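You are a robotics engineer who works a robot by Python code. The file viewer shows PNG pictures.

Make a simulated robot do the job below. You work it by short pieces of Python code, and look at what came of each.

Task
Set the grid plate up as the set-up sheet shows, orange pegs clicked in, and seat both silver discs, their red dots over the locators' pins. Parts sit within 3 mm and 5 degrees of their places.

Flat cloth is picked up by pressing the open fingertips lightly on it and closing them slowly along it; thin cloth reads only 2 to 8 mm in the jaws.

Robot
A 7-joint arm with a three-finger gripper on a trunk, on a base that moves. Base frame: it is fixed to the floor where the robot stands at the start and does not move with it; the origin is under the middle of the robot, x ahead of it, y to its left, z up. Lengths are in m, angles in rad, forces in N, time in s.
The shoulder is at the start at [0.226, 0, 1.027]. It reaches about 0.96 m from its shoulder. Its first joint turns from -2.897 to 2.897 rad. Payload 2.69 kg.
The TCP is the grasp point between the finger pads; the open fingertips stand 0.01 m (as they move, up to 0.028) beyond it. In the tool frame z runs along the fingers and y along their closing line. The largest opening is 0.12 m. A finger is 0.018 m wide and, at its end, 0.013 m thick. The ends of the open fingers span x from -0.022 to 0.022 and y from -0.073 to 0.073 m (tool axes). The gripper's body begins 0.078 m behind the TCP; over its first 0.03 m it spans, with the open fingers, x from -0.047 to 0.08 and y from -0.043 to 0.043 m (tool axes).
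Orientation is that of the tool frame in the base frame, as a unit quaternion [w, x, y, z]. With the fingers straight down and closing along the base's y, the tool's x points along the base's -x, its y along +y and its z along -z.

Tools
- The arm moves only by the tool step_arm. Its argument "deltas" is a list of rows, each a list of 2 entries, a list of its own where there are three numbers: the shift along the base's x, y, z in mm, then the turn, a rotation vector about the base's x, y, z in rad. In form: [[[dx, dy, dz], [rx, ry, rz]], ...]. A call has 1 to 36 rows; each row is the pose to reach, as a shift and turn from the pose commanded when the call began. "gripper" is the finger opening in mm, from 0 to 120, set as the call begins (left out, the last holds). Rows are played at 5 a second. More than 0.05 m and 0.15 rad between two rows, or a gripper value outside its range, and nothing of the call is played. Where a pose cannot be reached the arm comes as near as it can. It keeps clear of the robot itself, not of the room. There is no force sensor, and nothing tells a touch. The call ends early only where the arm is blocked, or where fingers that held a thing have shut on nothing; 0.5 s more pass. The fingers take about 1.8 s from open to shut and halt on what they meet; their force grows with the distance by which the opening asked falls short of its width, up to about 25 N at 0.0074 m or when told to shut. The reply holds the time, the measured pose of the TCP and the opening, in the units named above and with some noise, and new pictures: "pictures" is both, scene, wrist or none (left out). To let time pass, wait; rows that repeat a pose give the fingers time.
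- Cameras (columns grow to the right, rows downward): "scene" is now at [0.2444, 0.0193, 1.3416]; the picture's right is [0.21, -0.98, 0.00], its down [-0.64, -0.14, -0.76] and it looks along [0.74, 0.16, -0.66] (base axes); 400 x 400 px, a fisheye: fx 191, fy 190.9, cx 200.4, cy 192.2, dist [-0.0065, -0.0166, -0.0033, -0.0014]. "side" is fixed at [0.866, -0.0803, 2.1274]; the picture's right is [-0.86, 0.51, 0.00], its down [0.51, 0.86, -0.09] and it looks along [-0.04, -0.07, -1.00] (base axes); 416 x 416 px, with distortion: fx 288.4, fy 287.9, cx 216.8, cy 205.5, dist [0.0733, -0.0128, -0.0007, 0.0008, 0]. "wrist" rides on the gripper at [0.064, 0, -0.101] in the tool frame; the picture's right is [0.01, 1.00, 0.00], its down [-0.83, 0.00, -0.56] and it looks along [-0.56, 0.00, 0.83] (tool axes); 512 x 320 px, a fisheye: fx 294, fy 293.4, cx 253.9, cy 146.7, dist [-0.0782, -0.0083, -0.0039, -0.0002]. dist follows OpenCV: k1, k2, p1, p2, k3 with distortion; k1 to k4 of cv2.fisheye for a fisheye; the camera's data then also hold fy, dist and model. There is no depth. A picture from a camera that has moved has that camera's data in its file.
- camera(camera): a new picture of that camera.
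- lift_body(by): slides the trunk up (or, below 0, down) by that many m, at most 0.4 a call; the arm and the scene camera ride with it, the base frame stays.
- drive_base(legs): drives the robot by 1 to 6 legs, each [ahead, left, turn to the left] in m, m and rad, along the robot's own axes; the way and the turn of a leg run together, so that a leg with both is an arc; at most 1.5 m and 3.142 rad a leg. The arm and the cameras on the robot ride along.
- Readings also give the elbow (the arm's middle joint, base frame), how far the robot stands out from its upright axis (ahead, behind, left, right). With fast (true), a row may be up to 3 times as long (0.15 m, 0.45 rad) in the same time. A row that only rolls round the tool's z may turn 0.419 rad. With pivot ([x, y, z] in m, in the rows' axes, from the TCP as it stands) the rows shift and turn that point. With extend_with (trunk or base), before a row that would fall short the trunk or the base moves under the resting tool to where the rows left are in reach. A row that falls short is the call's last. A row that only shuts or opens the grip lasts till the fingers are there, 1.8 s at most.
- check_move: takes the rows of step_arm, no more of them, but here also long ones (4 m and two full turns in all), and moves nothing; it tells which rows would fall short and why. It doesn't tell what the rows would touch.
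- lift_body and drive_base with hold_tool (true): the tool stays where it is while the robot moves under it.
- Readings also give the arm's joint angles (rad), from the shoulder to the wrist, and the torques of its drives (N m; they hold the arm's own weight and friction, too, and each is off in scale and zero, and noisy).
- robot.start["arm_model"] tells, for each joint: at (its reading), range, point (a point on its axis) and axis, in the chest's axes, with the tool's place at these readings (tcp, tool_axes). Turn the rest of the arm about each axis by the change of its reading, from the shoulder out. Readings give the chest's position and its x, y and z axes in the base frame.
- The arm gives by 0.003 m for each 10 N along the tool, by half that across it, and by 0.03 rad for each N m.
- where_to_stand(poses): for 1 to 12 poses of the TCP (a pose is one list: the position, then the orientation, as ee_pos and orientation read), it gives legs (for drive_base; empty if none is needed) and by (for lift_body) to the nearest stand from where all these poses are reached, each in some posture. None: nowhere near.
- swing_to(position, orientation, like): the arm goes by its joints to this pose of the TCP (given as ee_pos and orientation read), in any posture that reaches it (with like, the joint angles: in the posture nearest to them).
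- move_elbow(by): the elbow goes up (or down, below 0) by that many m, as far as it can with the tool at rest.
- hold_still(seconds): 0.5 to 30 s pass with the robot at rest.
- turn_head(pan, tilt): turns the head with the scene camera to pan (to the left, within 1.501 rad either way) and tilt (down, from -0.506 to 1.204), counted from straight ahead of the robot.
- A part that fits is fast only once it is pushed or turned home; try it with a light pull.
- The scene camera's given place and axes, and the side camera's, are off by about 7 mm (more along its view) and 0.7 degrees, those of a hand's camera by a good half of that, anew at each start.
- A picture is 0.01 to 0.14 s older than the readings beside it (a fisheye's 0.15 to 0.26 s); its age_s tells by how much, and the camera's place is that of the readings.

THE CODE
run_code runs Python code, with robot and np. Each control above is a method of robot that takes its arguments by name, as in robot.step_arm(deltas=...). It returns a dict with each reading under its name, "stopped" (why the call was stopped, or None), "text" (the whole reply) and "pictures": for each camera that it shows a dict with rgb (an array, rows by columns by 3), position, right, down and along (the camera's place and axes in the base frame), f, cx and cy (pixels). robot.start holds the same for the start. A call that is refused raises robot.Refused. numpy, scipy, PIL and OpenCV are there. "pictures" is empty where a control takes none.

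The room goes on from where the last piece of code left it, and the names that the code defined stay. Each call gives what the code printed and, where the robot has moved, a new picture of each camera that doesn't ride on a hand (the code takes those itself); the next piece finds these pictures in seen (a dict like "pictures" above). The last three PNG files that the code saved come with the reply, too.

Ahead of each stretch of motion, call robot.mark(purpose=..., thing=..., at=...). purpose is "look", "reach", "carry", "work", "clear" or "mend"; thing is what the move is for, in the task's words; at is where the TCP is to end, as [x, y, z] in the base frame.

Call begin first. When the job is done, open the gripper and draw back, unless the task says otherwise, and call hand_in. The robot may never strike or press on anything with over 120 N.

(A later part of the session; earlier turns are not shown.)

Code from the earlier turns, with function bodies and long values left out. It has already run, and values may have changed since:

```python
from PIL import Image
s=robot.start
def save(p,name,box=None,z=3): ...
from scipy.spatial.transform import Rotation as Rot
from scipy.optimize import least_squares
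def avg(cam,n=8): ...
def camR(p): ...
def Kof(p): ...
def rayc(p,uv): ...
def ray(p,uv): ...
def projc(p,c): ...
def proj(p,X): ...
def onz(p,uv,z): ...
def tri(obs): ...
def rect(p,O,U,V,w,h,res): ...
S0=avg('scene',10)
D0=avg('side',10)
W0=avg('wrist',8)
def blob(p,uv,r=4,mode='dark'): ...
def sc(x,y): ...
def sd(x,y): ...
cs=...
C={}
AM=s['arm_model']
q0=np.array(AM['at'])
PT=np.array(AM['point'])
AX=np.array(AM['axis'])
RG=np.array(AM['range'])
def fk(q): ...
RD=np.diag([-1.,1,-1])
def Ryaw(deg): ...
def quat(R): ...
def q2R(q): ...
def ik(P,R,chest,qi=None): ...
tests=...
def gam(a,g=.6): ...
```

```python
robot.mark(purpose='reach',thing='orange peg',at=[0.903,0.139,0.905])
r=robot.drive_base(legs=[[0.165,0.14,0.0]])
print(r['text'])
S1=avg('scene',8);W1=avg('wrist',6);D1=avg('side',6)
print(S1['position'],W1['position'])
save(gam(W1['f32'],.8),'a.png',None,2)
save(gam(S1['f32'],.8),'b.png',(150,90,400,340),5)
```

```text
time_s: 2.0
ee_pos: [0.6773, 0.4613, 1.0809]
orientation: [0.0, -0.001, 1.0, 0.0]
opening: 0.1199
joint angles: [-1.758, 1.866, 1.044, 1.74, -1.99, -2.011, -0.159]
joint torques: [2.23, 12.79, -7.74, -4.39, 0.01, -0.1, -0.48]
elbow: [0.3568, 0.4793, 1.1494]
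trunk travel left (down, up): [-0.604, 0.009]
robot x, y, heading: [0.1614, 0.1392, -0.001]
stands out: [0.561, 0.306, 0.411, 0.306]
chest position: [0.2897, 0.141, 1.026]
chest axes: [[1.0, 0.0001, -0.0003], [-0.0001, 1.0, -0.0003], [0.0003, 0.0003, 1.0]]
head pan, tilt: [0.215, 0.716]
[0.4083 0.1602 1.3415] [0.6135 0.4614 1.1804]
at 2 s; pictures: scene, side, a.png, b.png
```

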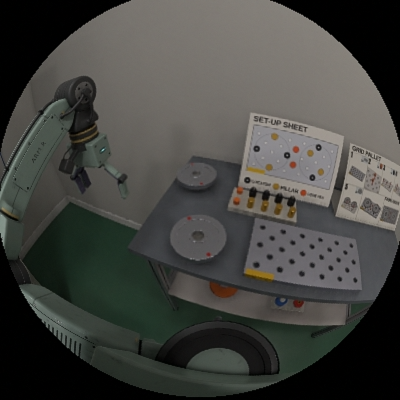

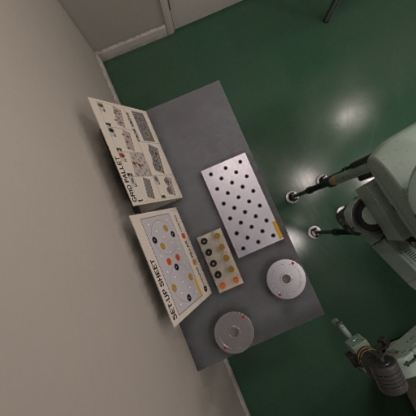

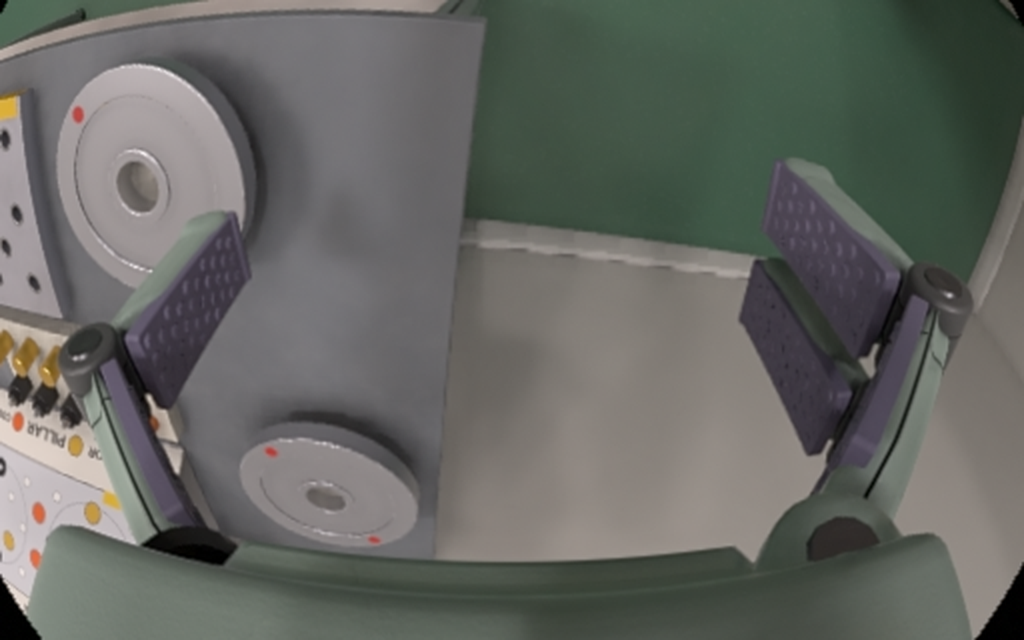

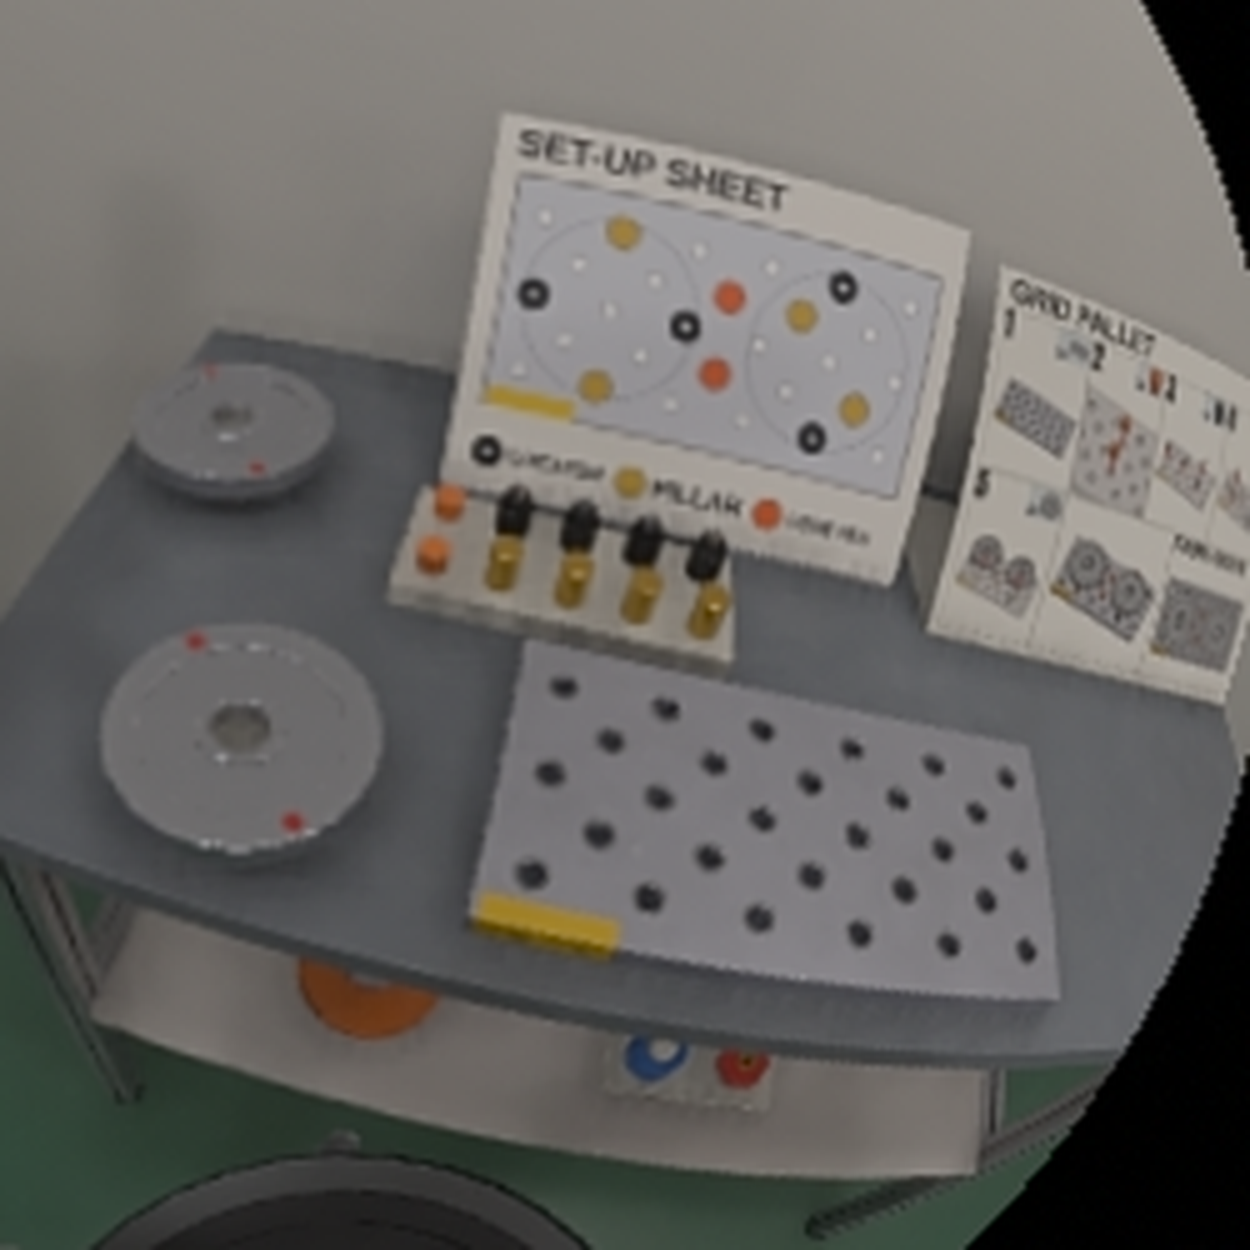

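```python
CP=np.array([0.6775,0.4608,1.0796]); CR=Ryaw(0.03)   # my record of the commanded pose
LOG=[]
def rows_for(wps,R=None,v=0.2,rad=0.03,rspan=(0,1),n=None,hold=0):
    pts=[CP.copy()]+[np.array(w,float) for w in wps]
    path=[pts[0]]
    for i in range(1,len(pts)-1):
        a,b,c=pts[i-1:i+2]; l1,l2=np.linalg.norm(b-a),np.linalg.norm(c-b)
        p1=b+(a-b)/l1*min(rad,l1*.5); p2=b+(c-b)/l2*min(rad,l2*.5)
        for t in np.linspace(0,1,12): path.append((1-t)**2*p1+2*t*(1-t)*b+t*t*p2)
    path.append(pts[-1]); path=np.array(path)
    sl=np.r_[0,np.cumsum(np.linalg.norm(np.diff(path,axis=0),axis=1)+1e-9)]
    rv=np.zeros(3) if R is None else Rot.from_matrix(R@CR.T).as_rotvec()
    if n is None: n=max(1,int(np.ceil(sl[-1]/(v*.2)*1.35)),int(np.ceil(np.linalg.norm(rv)/(rspan[1]-rspan[0])/.14*1.35)))
    tt=np.linspace(0,1,401); vel=np.minimum(1,np.minimum(tt,1-tt)/.25); ss=np.cumsum(vel); ss/=ss[-1]
    rows=[]
    for k in range(1,n+1):
        u=np.interp(k/n,tt,ss); P=np.array([np.interp(u*sl[-1],sl,path[:,j]) for j in range(3)])
        w=np.clip((u-rspan[0])/(rspan[1]-rspan[0]),0,1)
        rows.append([((P-CP)*1000).tolist(),(rv*w).tolist()])
    return rows+[rows[-1]]*hold
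def play(rows,g=None,quiet=False):
    global CP,CR,last
    kw={} if g is None else {'gripper':g}
    r=robot.step_arm(deltas=rows,**kw); last=r
    CP=CP+np.array(rows[-1][0])/1000; CR=Rot.from_rotvec(rows[-1][1]).as_matrix()@CR
    LOG.append((CP.copy(),CR.copy(),r))
    p,Rf,_=fk(np.array(r['joint angles']))
    if not quiet or r['stopped']: print('t',r['time_s'],'cmd',CP,'meas-cmd',((np.array(r['ee_pos'])-CP)*1000).round(1),'rot',Rot.from_matrix(q2R(r['orientation'])@CR.T).as_rotvec().round(3),'open',r['opening'],'stop',r['stopped'],'\n   q',r['joint angles'],'tq',r['joint torques'],'chest',r['chest position'])
    if r['stopped']: print(r['text'])
    return r
def go(wps,R=None,g=None,**k): return play(rows_for(wps,R,**k),g)
def grip(g,n=1): return play([[[0,0,0],[0,0,0]]]*n,g)
rows=rows_for([[0.895,0.139,0.995]],Ryaw(-8),v=.22)
print(robot.check_move(deltas=rows)['text'])
r=play(rows,40)
print(r['text'])
def wshot(n=4):
    p=avg('wrist',n); p['CP']=CP.copy(); p['CR']=CR.copy(); p['r']=last; return p
W2=wshot(); print(W2['position'])
save(gam(W2['f32'],.8),'a.png',None,3)
```

```text
every row is in reach
t 4.9 cmd [0.895 0.139 0.995] meas-cmd [0.8 1.4 1.2] rot [ 0.002 -0.002 -0.   ] open 0.0405 stop None 
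   q [-0.885, 1.977, 1.414, 1.634, -1.986, -1.689, -0.665] tq [2.08, 13.68, -8.84, -4.55, 0.02, -0.02, -0.54] chest [0.2899, 0.1412, 1.0261]
time_s: 4.9
ee_pos: [0.8958, 0.1404, 0.9962]
orientation: [0.001, 0.07, 0.998, 0.001]
opening: 0.0405
joint angles: [-0.885, 1.977, 1.414, 1.634, -1.986, -1.689, -0.665]
joint torques: [2.08, 13.68, -8.84, -4.55, 0.02, -0.02, -0.54]
elbow: [0.6272, 0.3708, 1.1746]
joints allow a turn about the tool's z of: [3.665, -2.443]
trunk travel left (down, up): [-0.604, 0.009]
robot x, y, heading: [0.1618, 0.1396, -0.001]
stands out: [0.782, 0.306, 0.306, 0.306]
chest position: [0.2899, 0.1412, 1.0261]
chest axes: [[1.0, 0.0001, 0.0], [-0.0001, 1.0, 0.0], [0.0, 0.0, 1.0]]
head pan, tilt: [0.215, 0.716]
[0.8304 0.1474 1.0972]
at 5 s; pictures: scene, side, a.png
```

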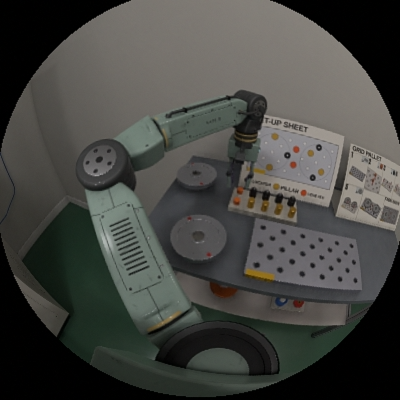

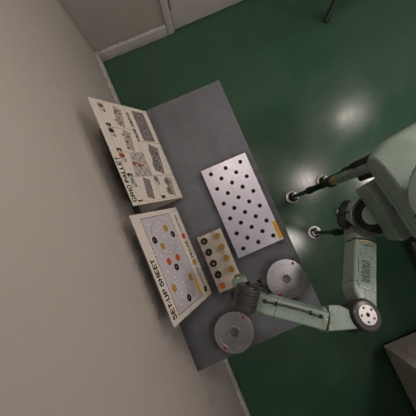

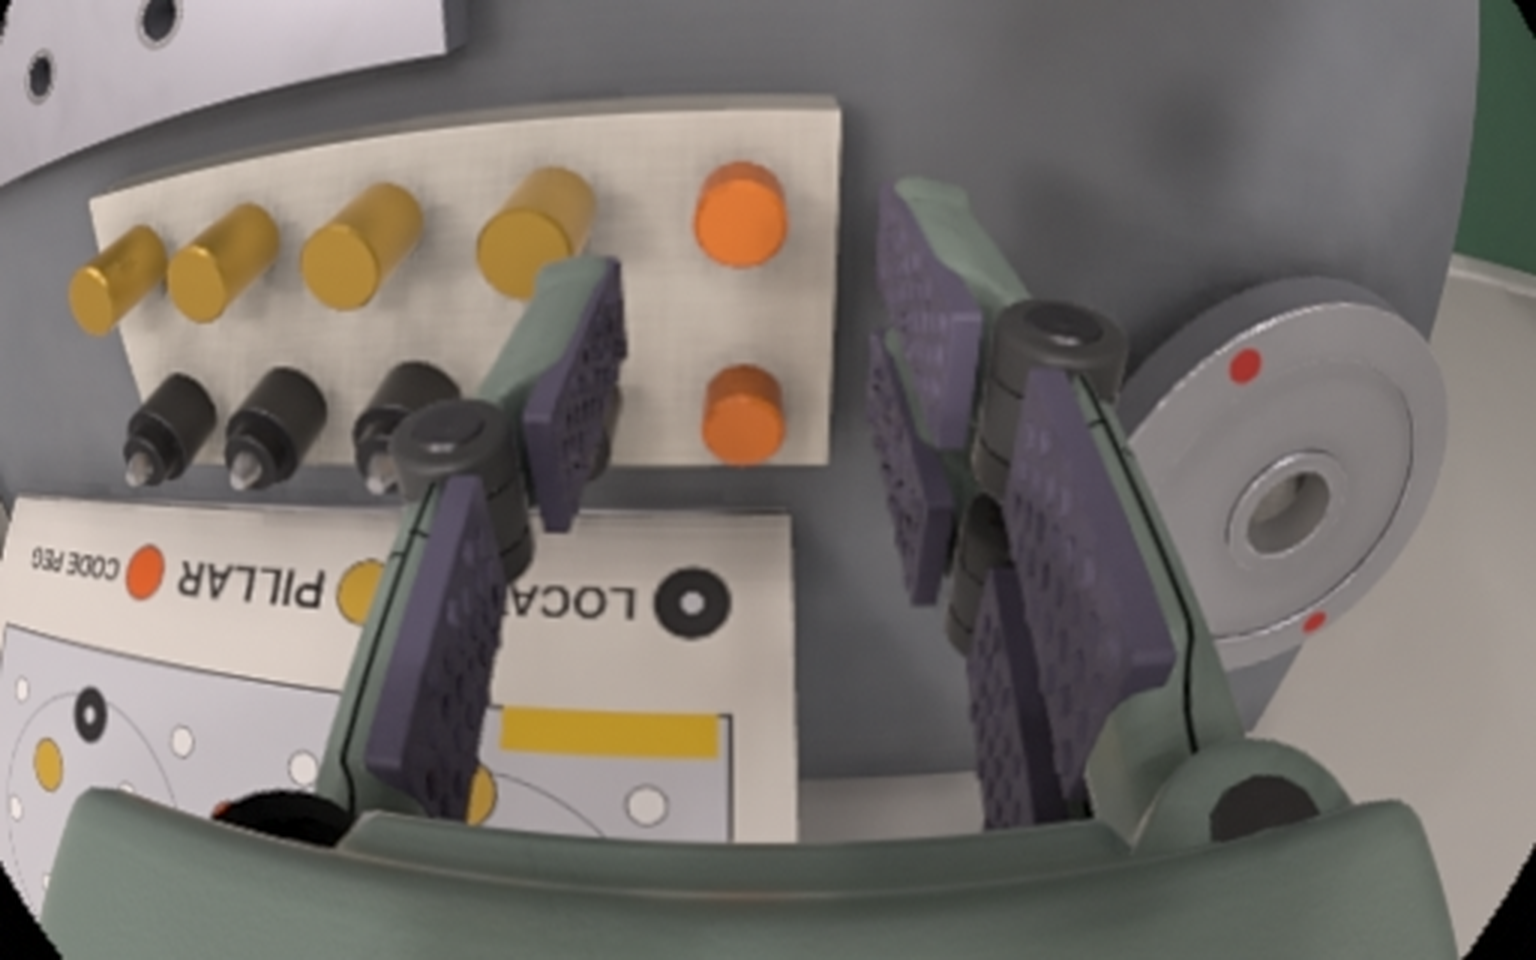

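```python
from PIL import ImageDraw
def zoom(p,name,box,z,g=.8,pts=None,curves=None,tick=10):
    a=gam(p.get('f32',p['rgb']),g)
    im=Image.fromarray(a).crop(box); im=im.resize((im.width*z,im.height*z),Image.BICUBIC); d=ImageDraw.Draw(im)
    T=lambda uv:((uv[0]-box[0]+.5)*z-.5,(uv[1]-box[1]+.5)*z-.5)
    if tick:
        for u in range(-(-box[0]//tick)*tick,box[2],tick): x=T((u,0))[0]; d.line([x,0,x,8],fill='cyan'); d.text((x+2,8),str(u),fill='cyan')
        for v in range(-(-box[1]//tick)*tick,box[3],tick): y=T((0,v))[1]; d.line([0,y,8,y],fill='cyan'); d.text((10,y-4),str(v),fill='cyan')
    if pts is not None:
        for uv in pts: x,y=T(uv); d.line([x-4,y,x+4,y],fill='lime'); d.line([x,y-4,x,y+4],fill='lime')
    for c in curves or []:
        for uv in c: x,y=T(uv); d.ellipse([x-1,y-1,x+1,y+1],fill='cyan')
    if name: im.save(name)
    return im
zoom(W2,'a.png',(160,45,340,210),8,.6)
zoom(W1,'b.png',(355,70,455,235),7,.6)
zoom(W1,'c.png',(55,95,135,210),8,.6)
for p,P,R in[(W0,np.array([.5145,.32,1.0796]),Ryaw(.03)),(W1,np.array([0.6775,0.4608,1.0796]),Ryaw(0.03)),(W2,CP,CR)]:
    print(R.T@(p['position']-P)); print(R.T@camR(p))
print(fk(np.array(r['joint angles']))[0]+r['chest position'])
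```

```text
[ 0.0646 -0.0017 -0.1011]
[[ 0.0044 -0.8306 -0.5568]
 [ 1.      0.0031  0.0033]
 [-0.001  -0.5568  0.8306]]
[ 0.064   0.0006 -0.1008]
[[ 0.0046 -0.8309 -0.5564]
 [ 1.      0.0043  0.0019]
 [ 0.0008 -0.5564  0.8309]]
[ 0.0651 -0.0007 -0.1022]
[[ 0.0035 -0.8296 -0.5583]
 [ 1.      0.0022  0.0029]
 [-0.0012 -0.5583  0.8296]]
[0.8949 0.1393 0.9948]
at 5 s; pictures: a.png, b.png, c.png
```

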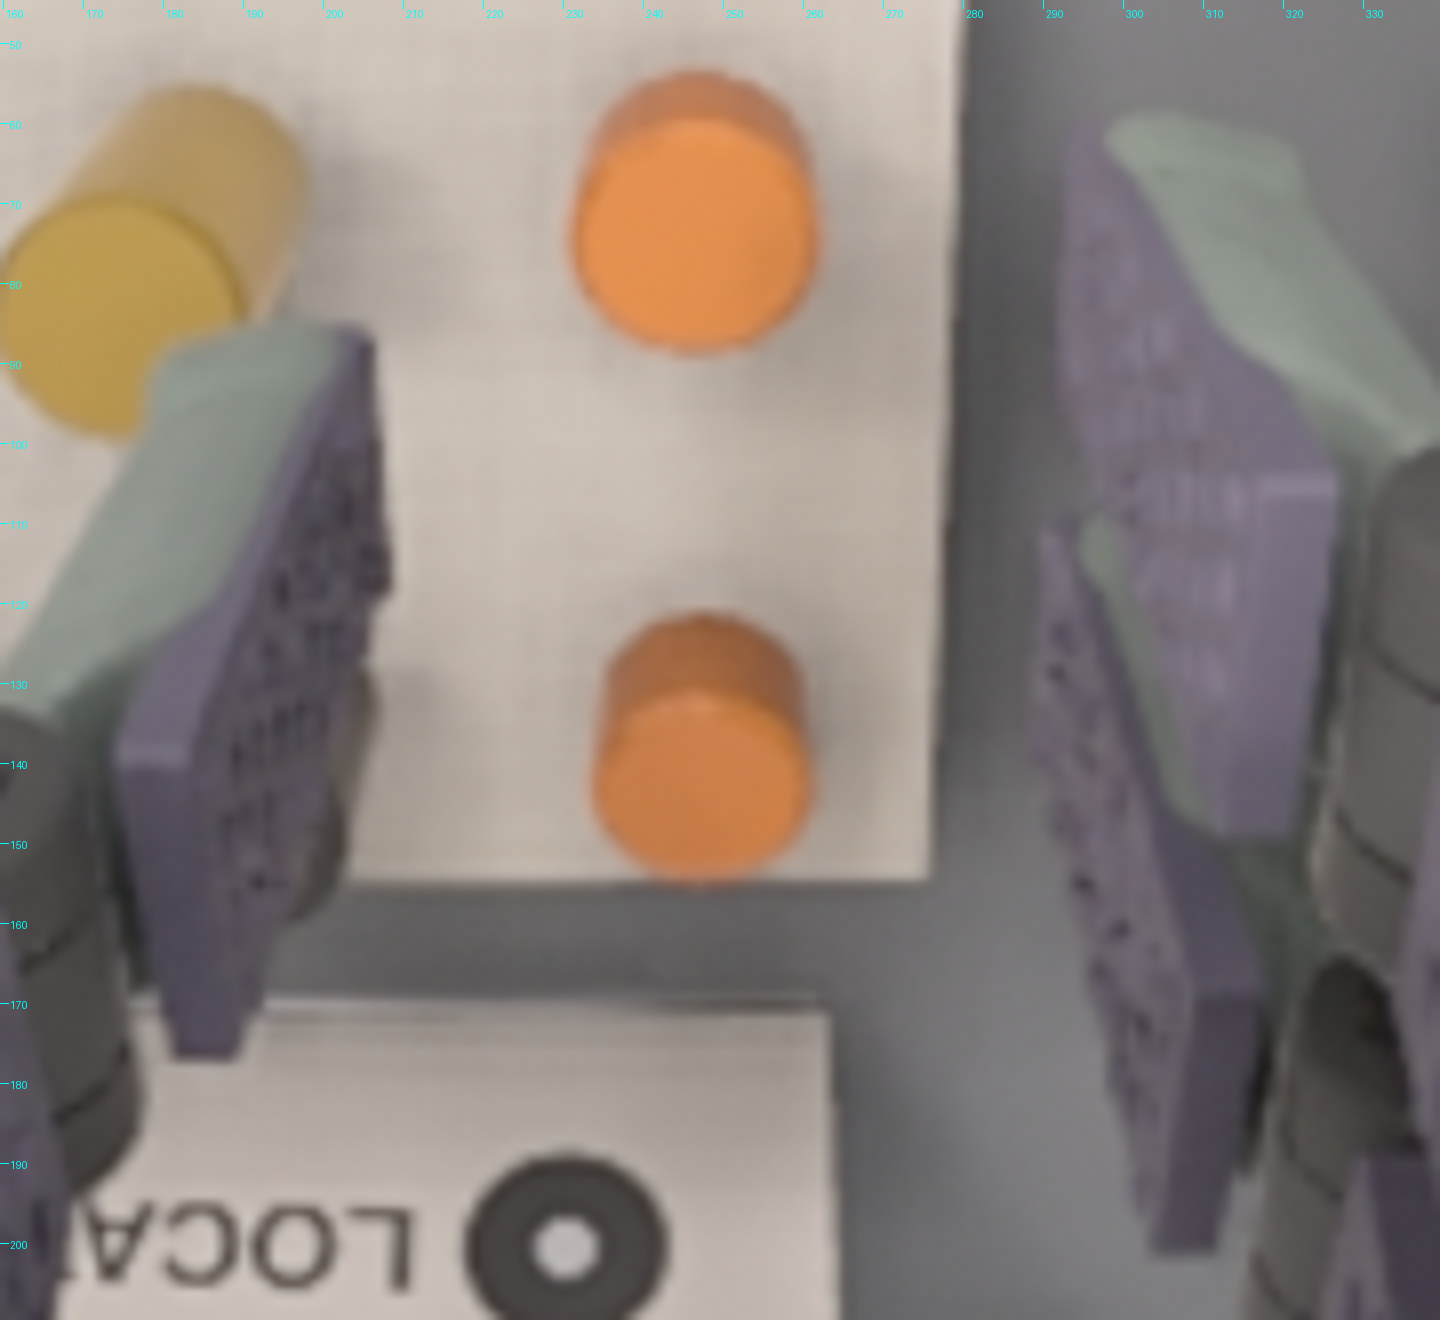

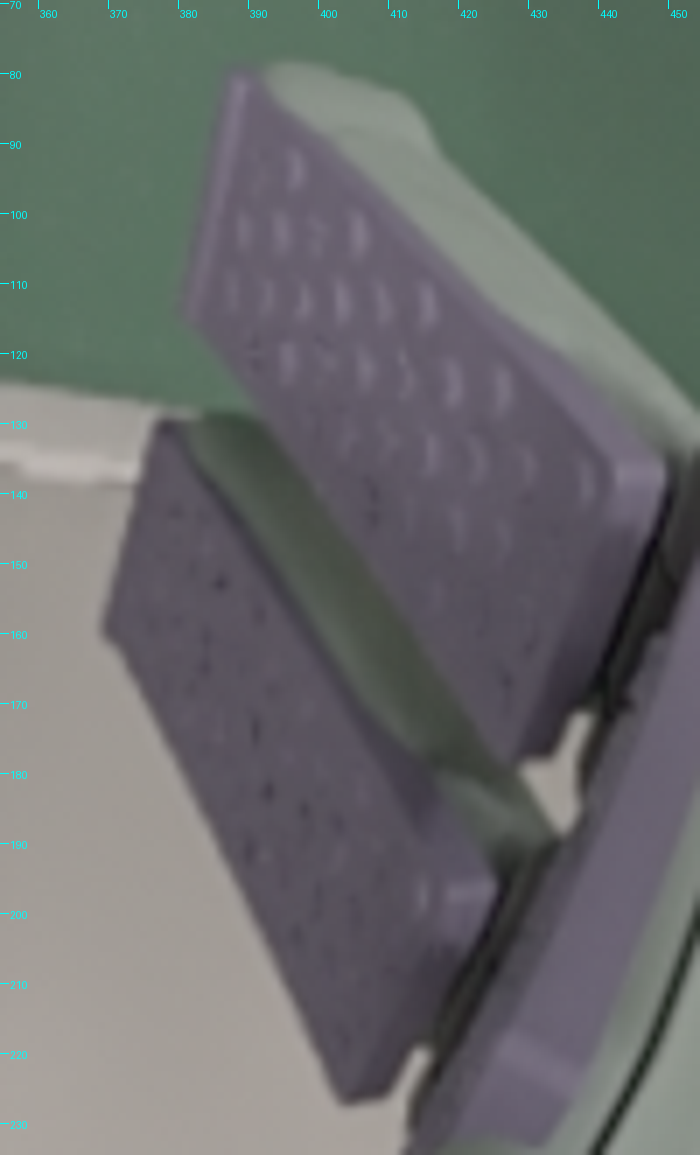

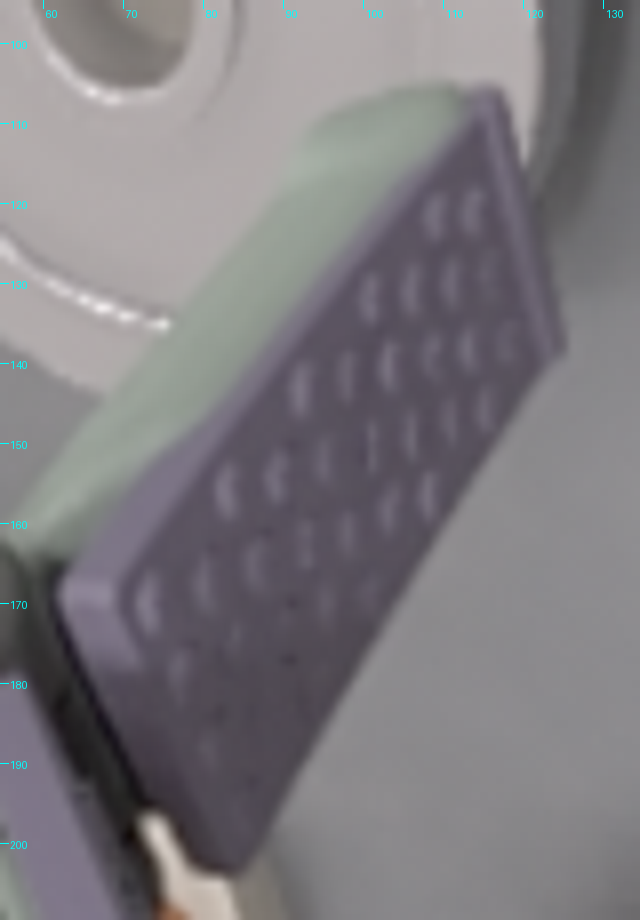

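```python
Rn=Rot.from_matrix([Ryaw(.03).T@camR(W0),Ryaw(.03).T@camR(W1),CR.T@camR(W2)]).mean().as_matrix(); tn=np.array([.0643,-.0003,-.1013])
FO=[]
for k,(o,L) in enumerate([(.1199,[(117,105.5),(125.5,138.5),(69,168),(84.5,204),(386.7,79.3),(380,114.5),(442.5,137),(427.5,178.5),(376.5,129.5),(369,160),(417.5,197),(403,227.5)]),
   (.0403,[(206.3,85.5),(208.7,119),(183,138.5),(189.3,177),(293,60),(291.3,95),(317,105),(312,149),(289.7,110),(288.3,141),(308.5,168),(303.5,201.3)])]):
    for i,uv in enumerate(L):
        f=i//4; FO.append((k,[0,1,-1][f],[1,-1][i%2],[-1,1,1][f]*o/2,(i//2)%2,uv))
def fres(Rc,tc,x):
    X=np.array([[c*x[2]+sg*x[3],y,[.010,x[0]][k]-b*x[1]] for k,c,sg,y,b,uv in FO])
    return (projc(W2,(X-tc)@Rc)-np.array([f[-1] for f in FO])).ravel()
def f(x):
    return np.r_[fres(Rot.from_rotvec(x[:3]).as_matrix()@Rn,tn+x[3:6],x[6:])/.6,x[:3]/.007,x[3:6]/.004,(x[8]-.013)/.0005,(x[9]-.009)/.0004]
o=least_squares(f,np.r_[np.zeros(6),.026,.04,.013,.009],x_scale=.001); print(o.x, o.fun.round(1)); print(np.sqrt(np.diag(np.linalg.inv(o.jac.T@o.jac))))
Rc=Rot.from_rotvec(o.x[:3]).as_matrix()@Rn; tc=tn+o.x[3:6]
CH=np.array([.2899,.1411,1.0261])
def toolpose(r):
    p,R,_=fk(np.array(r['joint angles'])); return p+CH,R
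def fix(p,P=None,R=None):
    q=dict(p)
    if P is None: P,R=toolpose(p['r'])
    q['position']=P+R@tc; M=R@Rc; q['right'],q['down'],q['along']=M.T; return q
w0=fix(W0,np.array([.5145,.32,1.0796]),Ryaw(.03)); w2=fix(W2)
print(tri([(w2,(246.4,74)),(w0,(155.2,258.9))]),tri([(w2,(247.2,143)),(D0,blob(D0,sd(610,863),4,'red'))]))
print('pillar1',tri([(w2,(174.5,84.5)),(w0,(129.3,261))]))
print('rack corner',tri([(w2,(280,36.3)),(w0,(167.6,246.3))]))
print('plate corner',tri([(w2,(148.3,17.5)),(w0,(116,229))]))
print('hole',tri([(w2,(52.5,6)),(w0,blob(W0,(98,216),6))]))
```

```text
[-0.0123  0.0076 -0.0065 -0.0056  0.0003  0.0012  0.0273  0.0467  0.0126  0.0085] [-1.3 -1.1 -3.7 -2.9 -1.4 -0.8 -0.7  1.   1.5  0.8  1.3 -1.1  0.4 -2.1 -1.2 -0.4  1.2 -0.2  1.2 -2.2  2.4 -1.2  0.7  0.7 -0.1  1.3 -0.6 -1.8  8.2
  0.5  6.9  2.4  1.5  2.1  0.7 -0.3 -4.1 -0.8 -5.2  1.5  1.5  0.5 -0.1 -2.2 -3.9  2.  -4.5  3.3 -1.8  1.1 -0.9 -1.4  0.1  0.3 -0.8 -1.3]
[0.002  0.0029 0.0017 0.0003 0.0003 0.0003 0.0002 0.0002 0.0001 0.0001]
(array([0.9127, 0.1372, 0.8778]), [np.float64(0.002637179679013762), np.float64(0.002637179679013249)]) (array([0.9634, 0.1281, 0.8959]), [np.float64(0.00011776665605346829), np.float64(0.00011776665605360284)])
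pillar1 (array([0.9057, 0.0861, 0.8962]), [np.float64(0.004003034973483705), np.float64(0.004003034973482988)])
rack corner (array([0.8883, 0.1666, 0.8617]), [np.float64(0.0015001701858944057), np.float64(0.0015001701858944445)])
plate corner (array([0.8528, 0.065 , 0.8608]), [np.float64(0.003957648454441138), np.float64(0.003957648454441115)])
hole (array([0.8108, 0.0213, 0.8868]), [np.float64(0.03153780395718253), np.float64(0.03153780395718835)])
at 5 s; pictures: none, as the robot has not moved
```

```python
def fres(Rc,tc,x):
    X=np.array([[c*x[2]+sg*x[3],y+np.sign(y)*(x[4+k]*b+x[6+k]*(1-b)),[.010,x[0]][k]-b*x[1]] for k,c,sg,y,b,uv in FO])
    return np.r_[(projc(W2,(X-tc)@Rc)-np.array([f[-1] for f in FO])).ravel()/.7,(x[2]-.013)/.0005,(x[3]-.009)/.0004,x[4:8]/.0015]
def f(x):
    return np.r_[fres(Rot.from_rotvec(x[:3]).as_matrix()@Rn,tn+x[3:6],x[6:]),x[:3]/.007,x[3:6]/.004]
o=least_squares(f,np.r_[np.zeros(6),.026,.04,.013,.009,0,0,0,0],x_scale=.001); print(o.x, o.fun.round(1)); print(np.sqrt(np.diag(np.linalg.inv(o.jac.T@o.jac))))
xf=o.x.copy()
Rc=Rot.from_rotvec(o.x[:3]).as_matrix()@Rn; tc=tn+o.x[3:6]
zoom(W0,'a.png',(0,110,185,290),7,.7)
zoom(W2,'b.png',(15,45,165,180),9,.6)
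zoom(W2,'c.png',(365,80,495,230),8,.7)
```

```text
[-0.003  -0.009   0.0011 -0.003   0.0019  0.0018  0.0279  0.0456  0.0129  0.0087  0.0013  0.0018 -0.0003 -0.0001] [ 0.6  0.8 -0.6 -0.6 -1.  -0.1  0.1  0.4  0.4  0.7  0.   0.  -0.1 -1.1 -1.8  0.3 -0.2  1.  -0.4 -0.3  1.2 -0.8 -0.3  0.4  0.5  1.1  0.5 -1.2 -0.
 -0.2  0.1  0.6  0.5  0.9  0.  -0.4  0.2 -1.2 -0.7  0.3  0.8  0.3 -0.3 -1.7  0.4  0.3 -0.1  0.9 -0.2 -0.8  0.9  1.2 -0.2 -0.  -0.4 -1.3  0.2 -0.8
  0.5  0.4]
[0.0025 0.0048 0.0021 0.0009 0.0004 0.0015 0.0003 0.0007 0.0002 0.0001 0.0008 0.0003 0.0008 0.0003]
at 5 s; pictures: a.png, b.png, c.png
```

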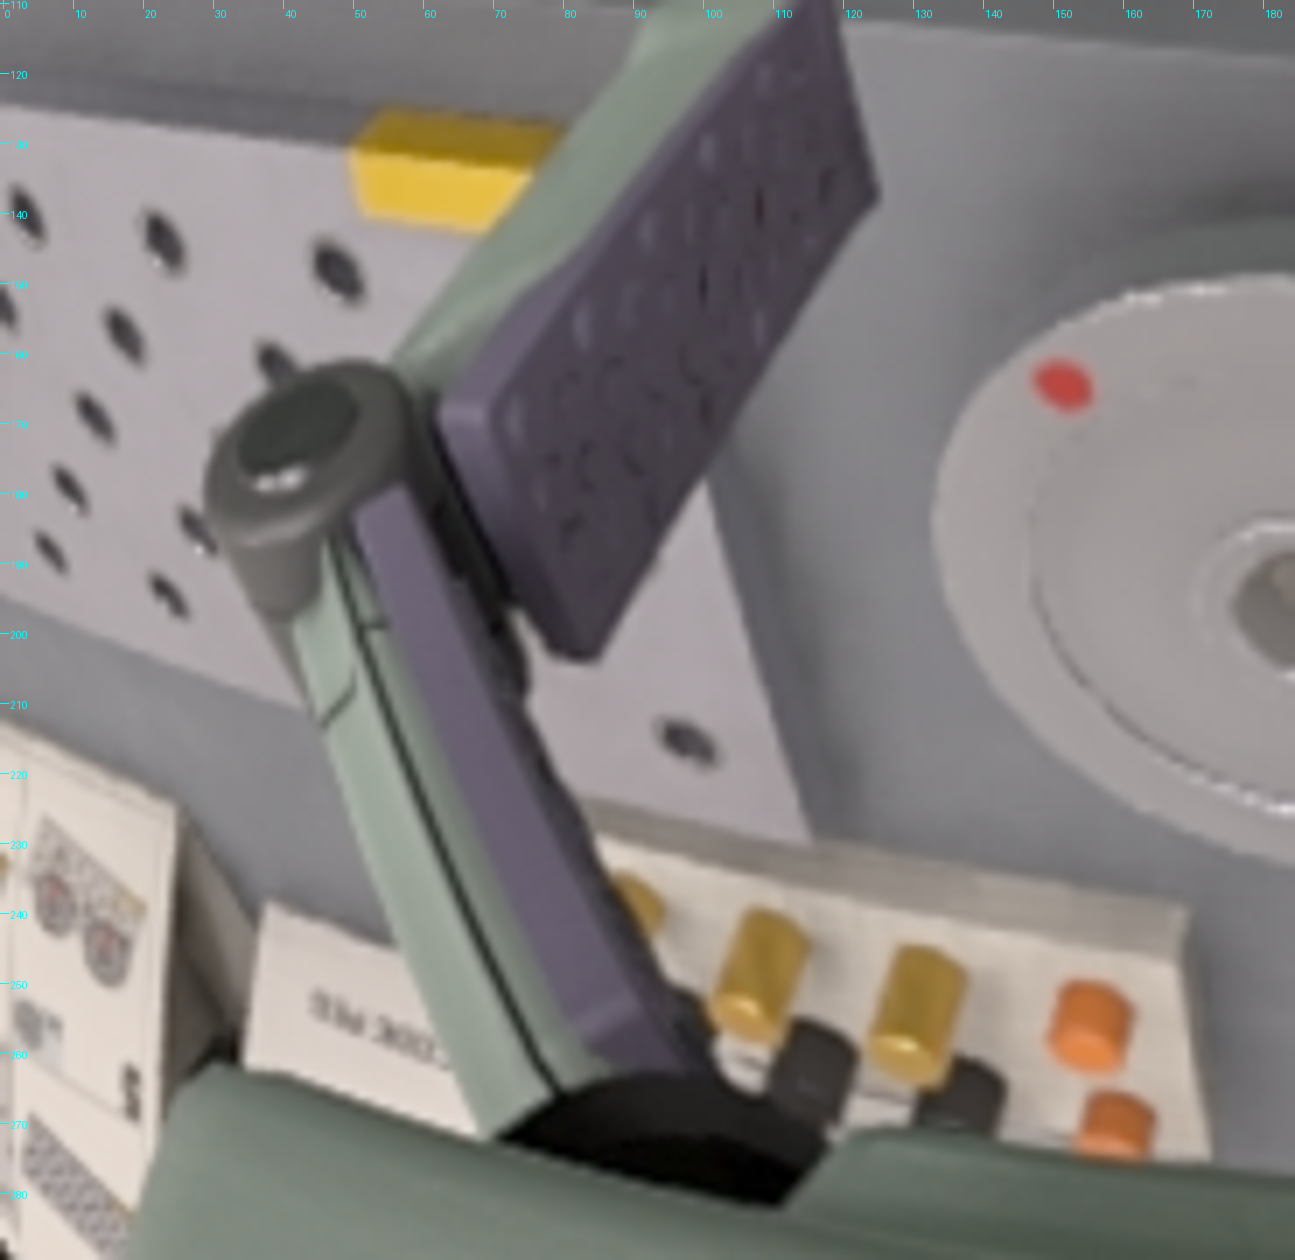

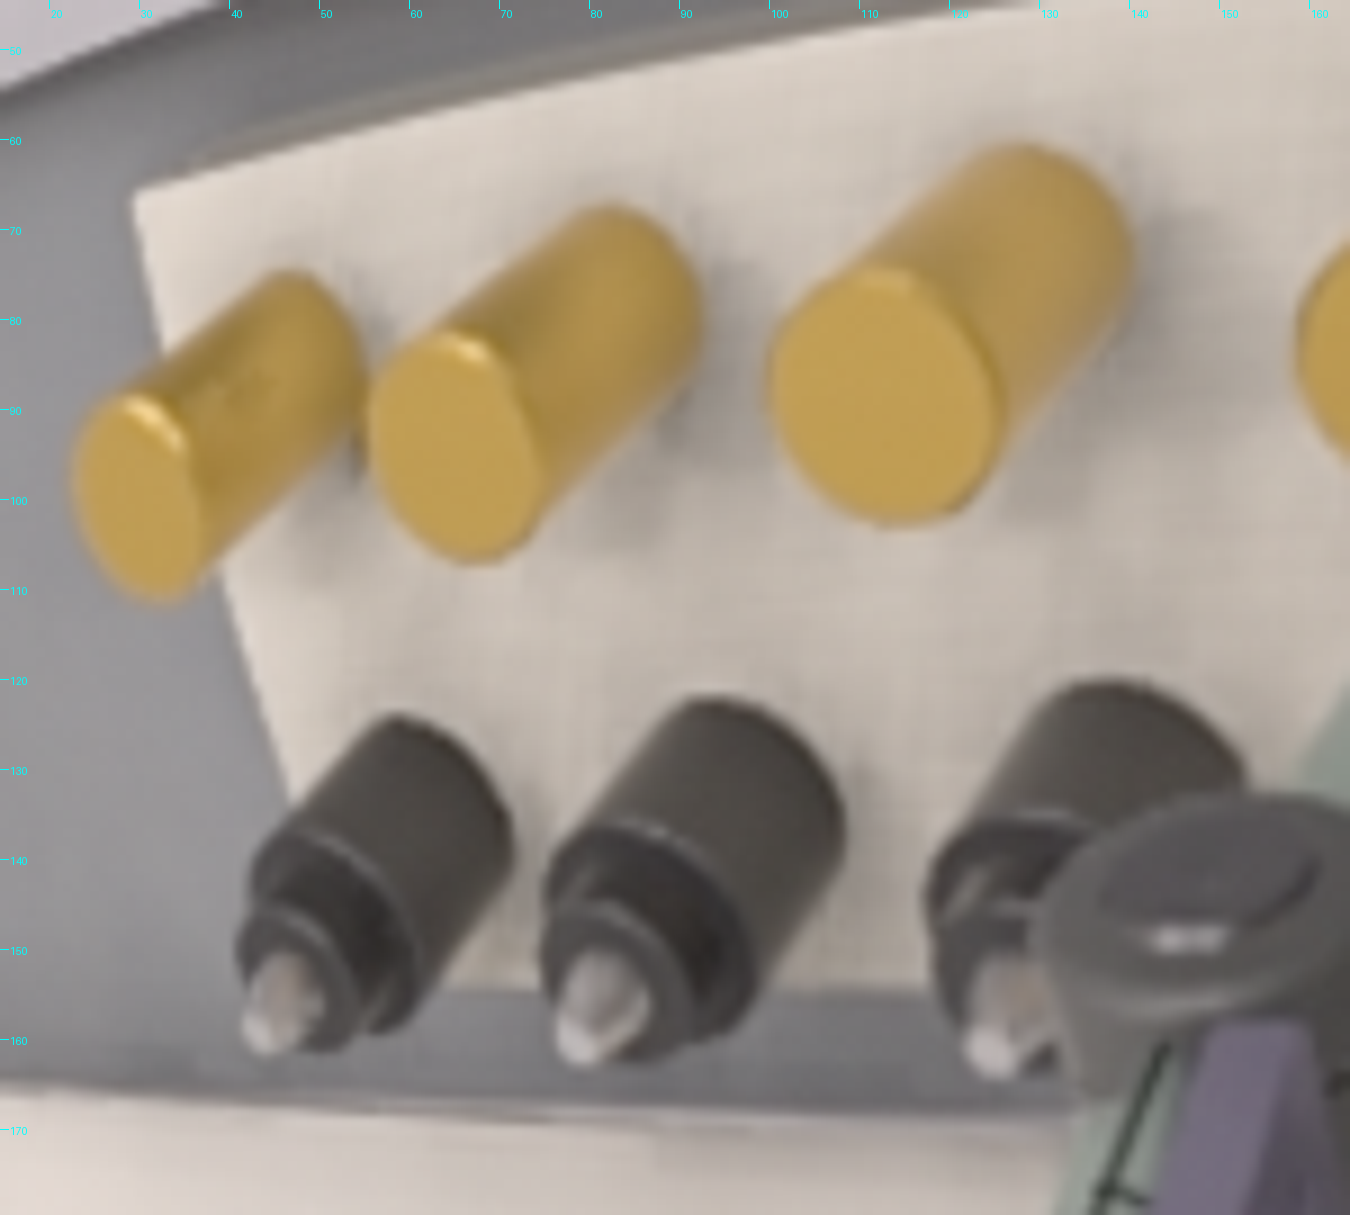

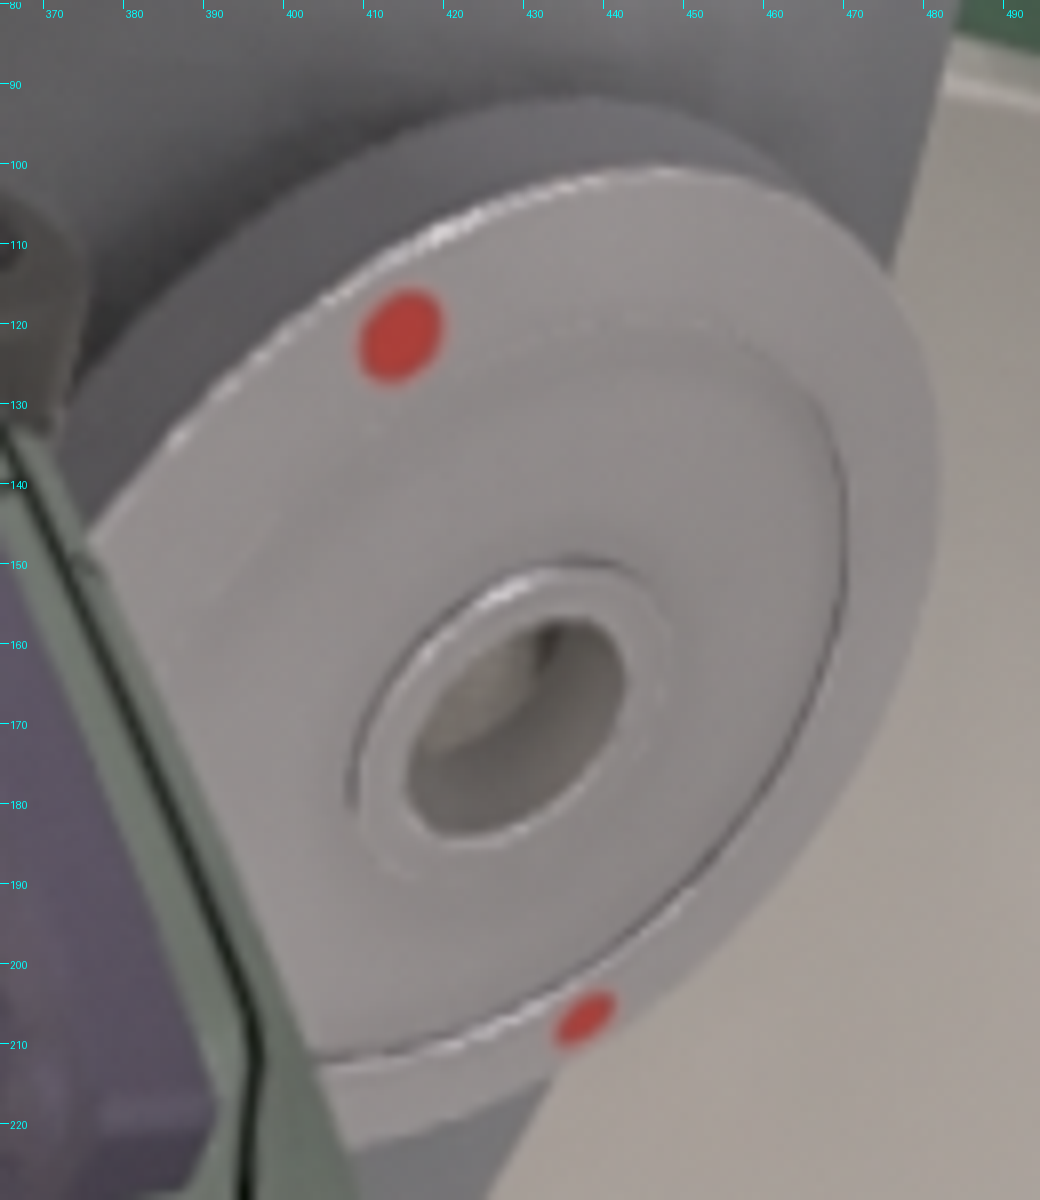

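```python
HOLES=[(i,j) for i in range(11) for j in range(5) if (i+j)%2==0]
PL=np.array([.6694,.0608,.875,np.radians(-7.25),.035])
def hole(k,pl=None):
    pl=PL if pl is None else pl; c,s_=np.cos(pl[3]),np.sin(pl[3])
    return pl[:3]+pl[4]*(k[1]*np.array([c,s_,0])+k[0]*np.array([s_,-c,0]))
W0['P'],W0['R']=np.array([.5145,.32,1.0796]),Ryaw(.03)
W1['P'],W1['R']=np.array(AM['tcp'])+CH,Ryaw(.02)
W2['P'],W2['R']=toolpose(W2['r'])
PICS={'S0':S0,'S1':S1,'D0':D0,'W0':W0,'W1':W1,'W2':W2}
OBS=[]
for n in('S0','S1','D0'):
    for k in HOLES: OBS.append((n,k,blob(PICS[n],proj(PICS[n],hole(k))[0],4),.3))
def red(n,name,uv,r): OBS.append((n,name,blob(PICS[n],uv,r,'red'),.35))
def s1(x,y): return np.array([150+(x+.5)/5-.5,90+(y+.5)/5-.5])
for nm,a,b,c in[('d1n',sc(228,622),sd(891,773),s1(292,823)),('d1f',sc(174,502),sd(839,900),s1(195,641)),('d2n',sc(241,388),sd(692,988),s1(257,467)),('d2f',sc(217,321),sd(621,1112),s1(211,372))]:
    red('S0',nm,a,3);red('D0',nm,b,4);red('S1',nm,c,4)
red('W0','d1n',(151.5,165),7);red('W0','d1f',(221.5,226.5),7)
red('W1','d1n',(39,57),7);red('W1','d2n',(135.5,226),6);red('W1','d2f',(187,269.5),6)
red('W2','d2n',(414.5,121.5),9);red('W2','d2f',(438,207),7)
for k,uv in[((2,0),(47.7,148.2)),((4,0),(22.8,143.8)),((5,1),(17.3,157.7)),((6,2),(13,169.2)),((7,3),(9.3,179.3)),((0,4),(97.6,215.7)),((6,4),(23.5,194.5))]: OBS.append(('W0',k,blob(W0,uv,6),.5))
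for k,uv in[((0,2),(8,106.5)),((0,4),(16.5,141.3))]: OBS.append(('W1',k,blob(W1,uv,6),.5))
OBS.append(('W2',(4,4),blob(W2,(13,25),10),.6))
for n,nm,uv,sg in[('W2','o1',(246.4,74),.5),('W0','o1',(155,258.8),.6),('W2','o2',(247.2,142.7),.5),('W2','p1',(174.3,84.3),.5),('W2','p2',(113,88.6),.5),('W2','p3',(65.2,94.4),.5),('W2','p4',(30.2,100),.5),('W0','p1',(129,261.3),.6),('W0','p2',(106.5,255),.6),
  ('W2','rk1',(279.6,36.2),.7),('W0','rk1',(167.6,246.3),.7),('W2','rk2',(29,66.3),.7),('W2','rk3',(275.8,154.5),.7),('D0','rk1',sd(693,851),.6),('D0','rk2',sd(601,631),.6),('D0','rk3',sd(600,894),.6),('S1','rk1',s1(388,588),.8),('S1','rk2',s1(734,658),.8),
  ('W2','l2',(125,161.5),.7),('W2','l3',(79,160.4),.7),('W2','l4',(43.8,159.5),.7)]: OBS.append((n,nm,np.array(uv),sg))
for nm,uv,m in[('o1',sd(664,840),'red'),('o2',sd(610,863),'red'),('p1',sd(644,797),'yel'),('p2',sd(626,752),'yel'),('p3',sd(607,707),'yel'),('p4',sd(588,663),'yel')]: OBS.append(('D0',nm,blob(D0,uv,5,m),.5))
for nm,uv in[('l2',(187,349)),('l3',(149,259)),('l4',(112,170))]: OBS.append(('D0',nm,np.array([190+(uv[0]+.5)/8-.5,220+(uv[1]+.5)/8-.5]),.4))
rv=lambda v:Rot.from_rotvec(v).as_matrix()
PTS={}
def bundle(verbose=True):
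    global Rc,tc,PL,CAM,xf
    names=sorted({o[1] for o in OBS if isinstance(o[1],str)}); pn=list(PICS)
    for nm in names:
        if nm not in PTS: PTS[nm]=tri([(fix(PICS[n],PICS[n]['P'],PICS[n]['R']) if n[0]=='W' else PICS[n],uv) for n,k,uv,_ in OBS if k==nm])[0]
    x0=np.r_[xf,np.zeros(15),PL,np.zeros(6*len(pn)),np.concatenate([PTS[n] for n in names])]
    by={n:[o for o in OBS if o[0]==n] for n in pn}
    def unpack(x):
        Rc=rv(x[:3])@Rn; tc=tn+x[3:6]; cams={}
        for i,n in enumerate(pn):
            p=PICS[n]; e=x[34+6*i:40+6*i]
            if n[0]=='W': R=rv(e[:3])@p['R']; pos=p['P']+e[3:]+R@tc; M=R@Rc
            else:
                c=x[14:20] if n[0]=='S' else x[20:26]; M=rv(c[:3]+e[:3])@camR(p); pos=p['position']+c[3:]+e[3:]
            if n in('S0','W0'): B=rv([0,0,x[28]]); M=B@M; pos=B@pos+[x[26],x[27],0]
            cams[n]=(pos,M)
        return Rc,tc,cams,x[29:34],dict(zip(names,x[34+6*len(pn):].reshape(-1,3)))
    def f(x,rep=False):
        Rc,tc,cams,pl,P=unpack(x); out=[fres(Rc,tc,x[6:14])*.7,x[:3]/.007,x[3:6]/.004,x[14:17]/.012,x[17:20]/.008,x[20:23]/.012,x[23:26]/.008,x[26:29]/.0015,[(pl[4]-.035)/.0003]]
        for i,n in enumerate(pn):
            e=x[34+6*i:40+6*i]; out+=[e[:3]/.001,e[3:]/(.0004 if n[0]=='W' else .001)]
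            X=np.array([P[k] if isinstance(k,str) else hole(k,pl) for _,k,_,_ in by[n]])
            d=projc(PICS[n],(X-cams[n][0])@cams[n][1])-np.array([o[2] for o in by[n]])
            if rep: print(n,len(d),'rms',np.sqrt((d**2).mean()).round(2),'max',by[n][np.abs(d).max(1).argmax()][1],np.abs(d).max().round(2),(e*1000).round(1))
            out.append((d/np.array([o[3] for o in by[n]])[:,None]).ravel())
        for a in('d1','d2'): out.append([(np.linalg.norm(P[a+'n']-P[a+'f'])-4*pl[4])/.0003,(P[a+'n'][2]-P[a+'f'][2])/.0005])
        for g in(['o1','o2'],['p1','p2','p3','p4'],['rk1','rk2','rk3'],['l2','l3','l4']): out.append([(P[k][2]-P[g[0]][2])/.0003 for k in g[1:]])
        return np.concatenate(out)
    o=least_squares(f,x0,x_scale=.001,loss='soft_l1',f_scale=2); x=o.x; xf=x[:14].copy()
    sdv=np.sqrt(np.diag(np.linalg.inv(o.jac.T@o.jac)))
    Rc,tc,cams,PL,P=unpack(x); PTS.update(P)
    CAM={}
    for n in pn:
        q=dict(PICS[n]); q['position']=cams[n][0]; q['right'],q['down'],q['along']=cams[n][1].T; CAM[n]=q
    f(x,True); print('handeye',x[:6]*1000,sdv[:6]*1000,'fingers',x[6:14]*1000); print('cams',x[14:29]*1000); print('plate',PL,np.degrees(PL[3]),PL[4]*1000,sdv[29:34]*1000)
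    if verbose:
        for i,n in enumerate(names): print(n,P[n],(sdv[34+6*len(pn)+3*i:][:3]*1000).round(1))
bundle()
```

```text
S0 32 rms 0.1 max d2n 0.28 [-0.2  0.2  0.1  0.  -0.  -0.1]
S1 34 rms 0.2 max rk2 1.15 [ 0.2 -0.2 -0.1  0.   0.   0.1]
D0 44 rms 0.11 max rk3 0.46 [-0. -0. -0.  0.  0.  0.]
W0 13 rms 0.25 max (6, 4) 0.52 [ 0.3  0.  -0.2 -0.1  0.  -0.1]
W1 5 rms 0.1 max (0, 4) 0.16 [-0.5 -0.1 -0.3 -0.1 -0.2  0.2]
W2 15 rms 0.11 max (4, 4) 0.28 [ 0.1 -0.   0.2  0.1  0.2 -0. ]
handeye [-0.0375 -9.7299  4.2533 -2.5479  2.4636  1.1751] [1.7914 2.3644 1.6973 1.0865 0.2777 1.9067] fingers [28.0672 45.7746 12.9475  8.7298  1.7412  2.005   0.0623  0.042 ]
cams [  1.3362   4.6894 -10.2899   4.3197  -0.1379   4.1868  -1.938   -1.7247  -3.1556   0.6735   0.2316   0.24    -0.8586   0.2457   0.0204]
plate [ 0.6725  0.0585  0.875  -0.1323  0.0352] -7.580001478006803 35.18638952352296 [1.2205 0.9464 2.2432 2.4458 0.095 ]
d1f [0.7841 0.2749 0.9021] [1.3 0.7 2.2]
d1n [0.6693 0.1935 0.9021] [1.2 0.8 2.2]
d2f [1.0841 0.3381 0.9017] [1.5 0.9 2.2]
d2n [0.9594 0.2729 0.9017] [1.3 0.7 2.2]
l2 [0.9532 0.0265 0.9189] [1.6 1.2 2.4]
l3 [ 0.9462 -0.0233  0.9189] [1.6 1.4 2.4]
l4 [ 0.9394 -0.0731  0.9189] [1.6 1.7 2.4]
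o1 [0.9076 0.1346 0.8914] [1.4 0.6 2.7]
o2 [0.9677 0.126  0.8914] [1.7 0.7 2.7]
p1 [0.9002 0.085  0.909 ] [1.3 0.8 2.3]
p2 [0.893  0.0354 0.909 ] [1.3 1.  2.3]
p3 [ 0.8862 -0.0148  0.909 ] [1.3 1.3 2.3]
p4 [ 0.8792 -0.0647  0.909 ] [1.4 1.6 2.3]
rk1 [0.8856 0.163  0.8743] [1.4 0.7 2.6]
rk2 [ 0.8508 -0.087   0.8744] [1.5 1.9 2.6]
rk3 [0.9957 0.1483 0.8744] [1.9 0.9 2.6]
at 5 s; pictures: none, as the robot has not moved
```

```python
robot.mark(purpose='reach',thing='orange peg',at=[0.907,0.135,0.908])
go([[0.907,0.1347,0.935]],Ryaw(-8),v=.12)
W3=wshot()
def circ(c,r,n=40,R=np.eye(3),a0=0,a1=360):
    a=np.radians(np.linspace(a0,a1,n,endpoint=(a1-a0)<360)); return np.array(c)+r*np.c_[np.cos(a),np.sin(a),0*a]@R.T
w=fix(W3)
zoom(W3,'a.png',(0,0,512,320),3,.8,pts=proj(w,[PTS[k] for k in PTS]),curves=[proj(w,circ(PTS[k],.011)) for k in('o1','o2')]+[proj(w,circ(PTS[k],.010)) for k in('p1','p2','p3')],tick=20)
```

```text
t 6.3 cmd [0.907  0.1347 0.935 ] meas-cmd [ 0.2  0.1 -1.3] rot [ 0.002 -0.004 -0.003] open 0.0405 stop None 
   q [-0.86, 1.902, 1.506, 1.669, -1.904, -1.599, -0.682] tq [1.85, 14.74, -9.31, -4.22, -0.03, -0.05, -0.53] chest [0.2899, 0.1411, 1.0263]
at 6 s; pictures: scene, side, a.png
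```

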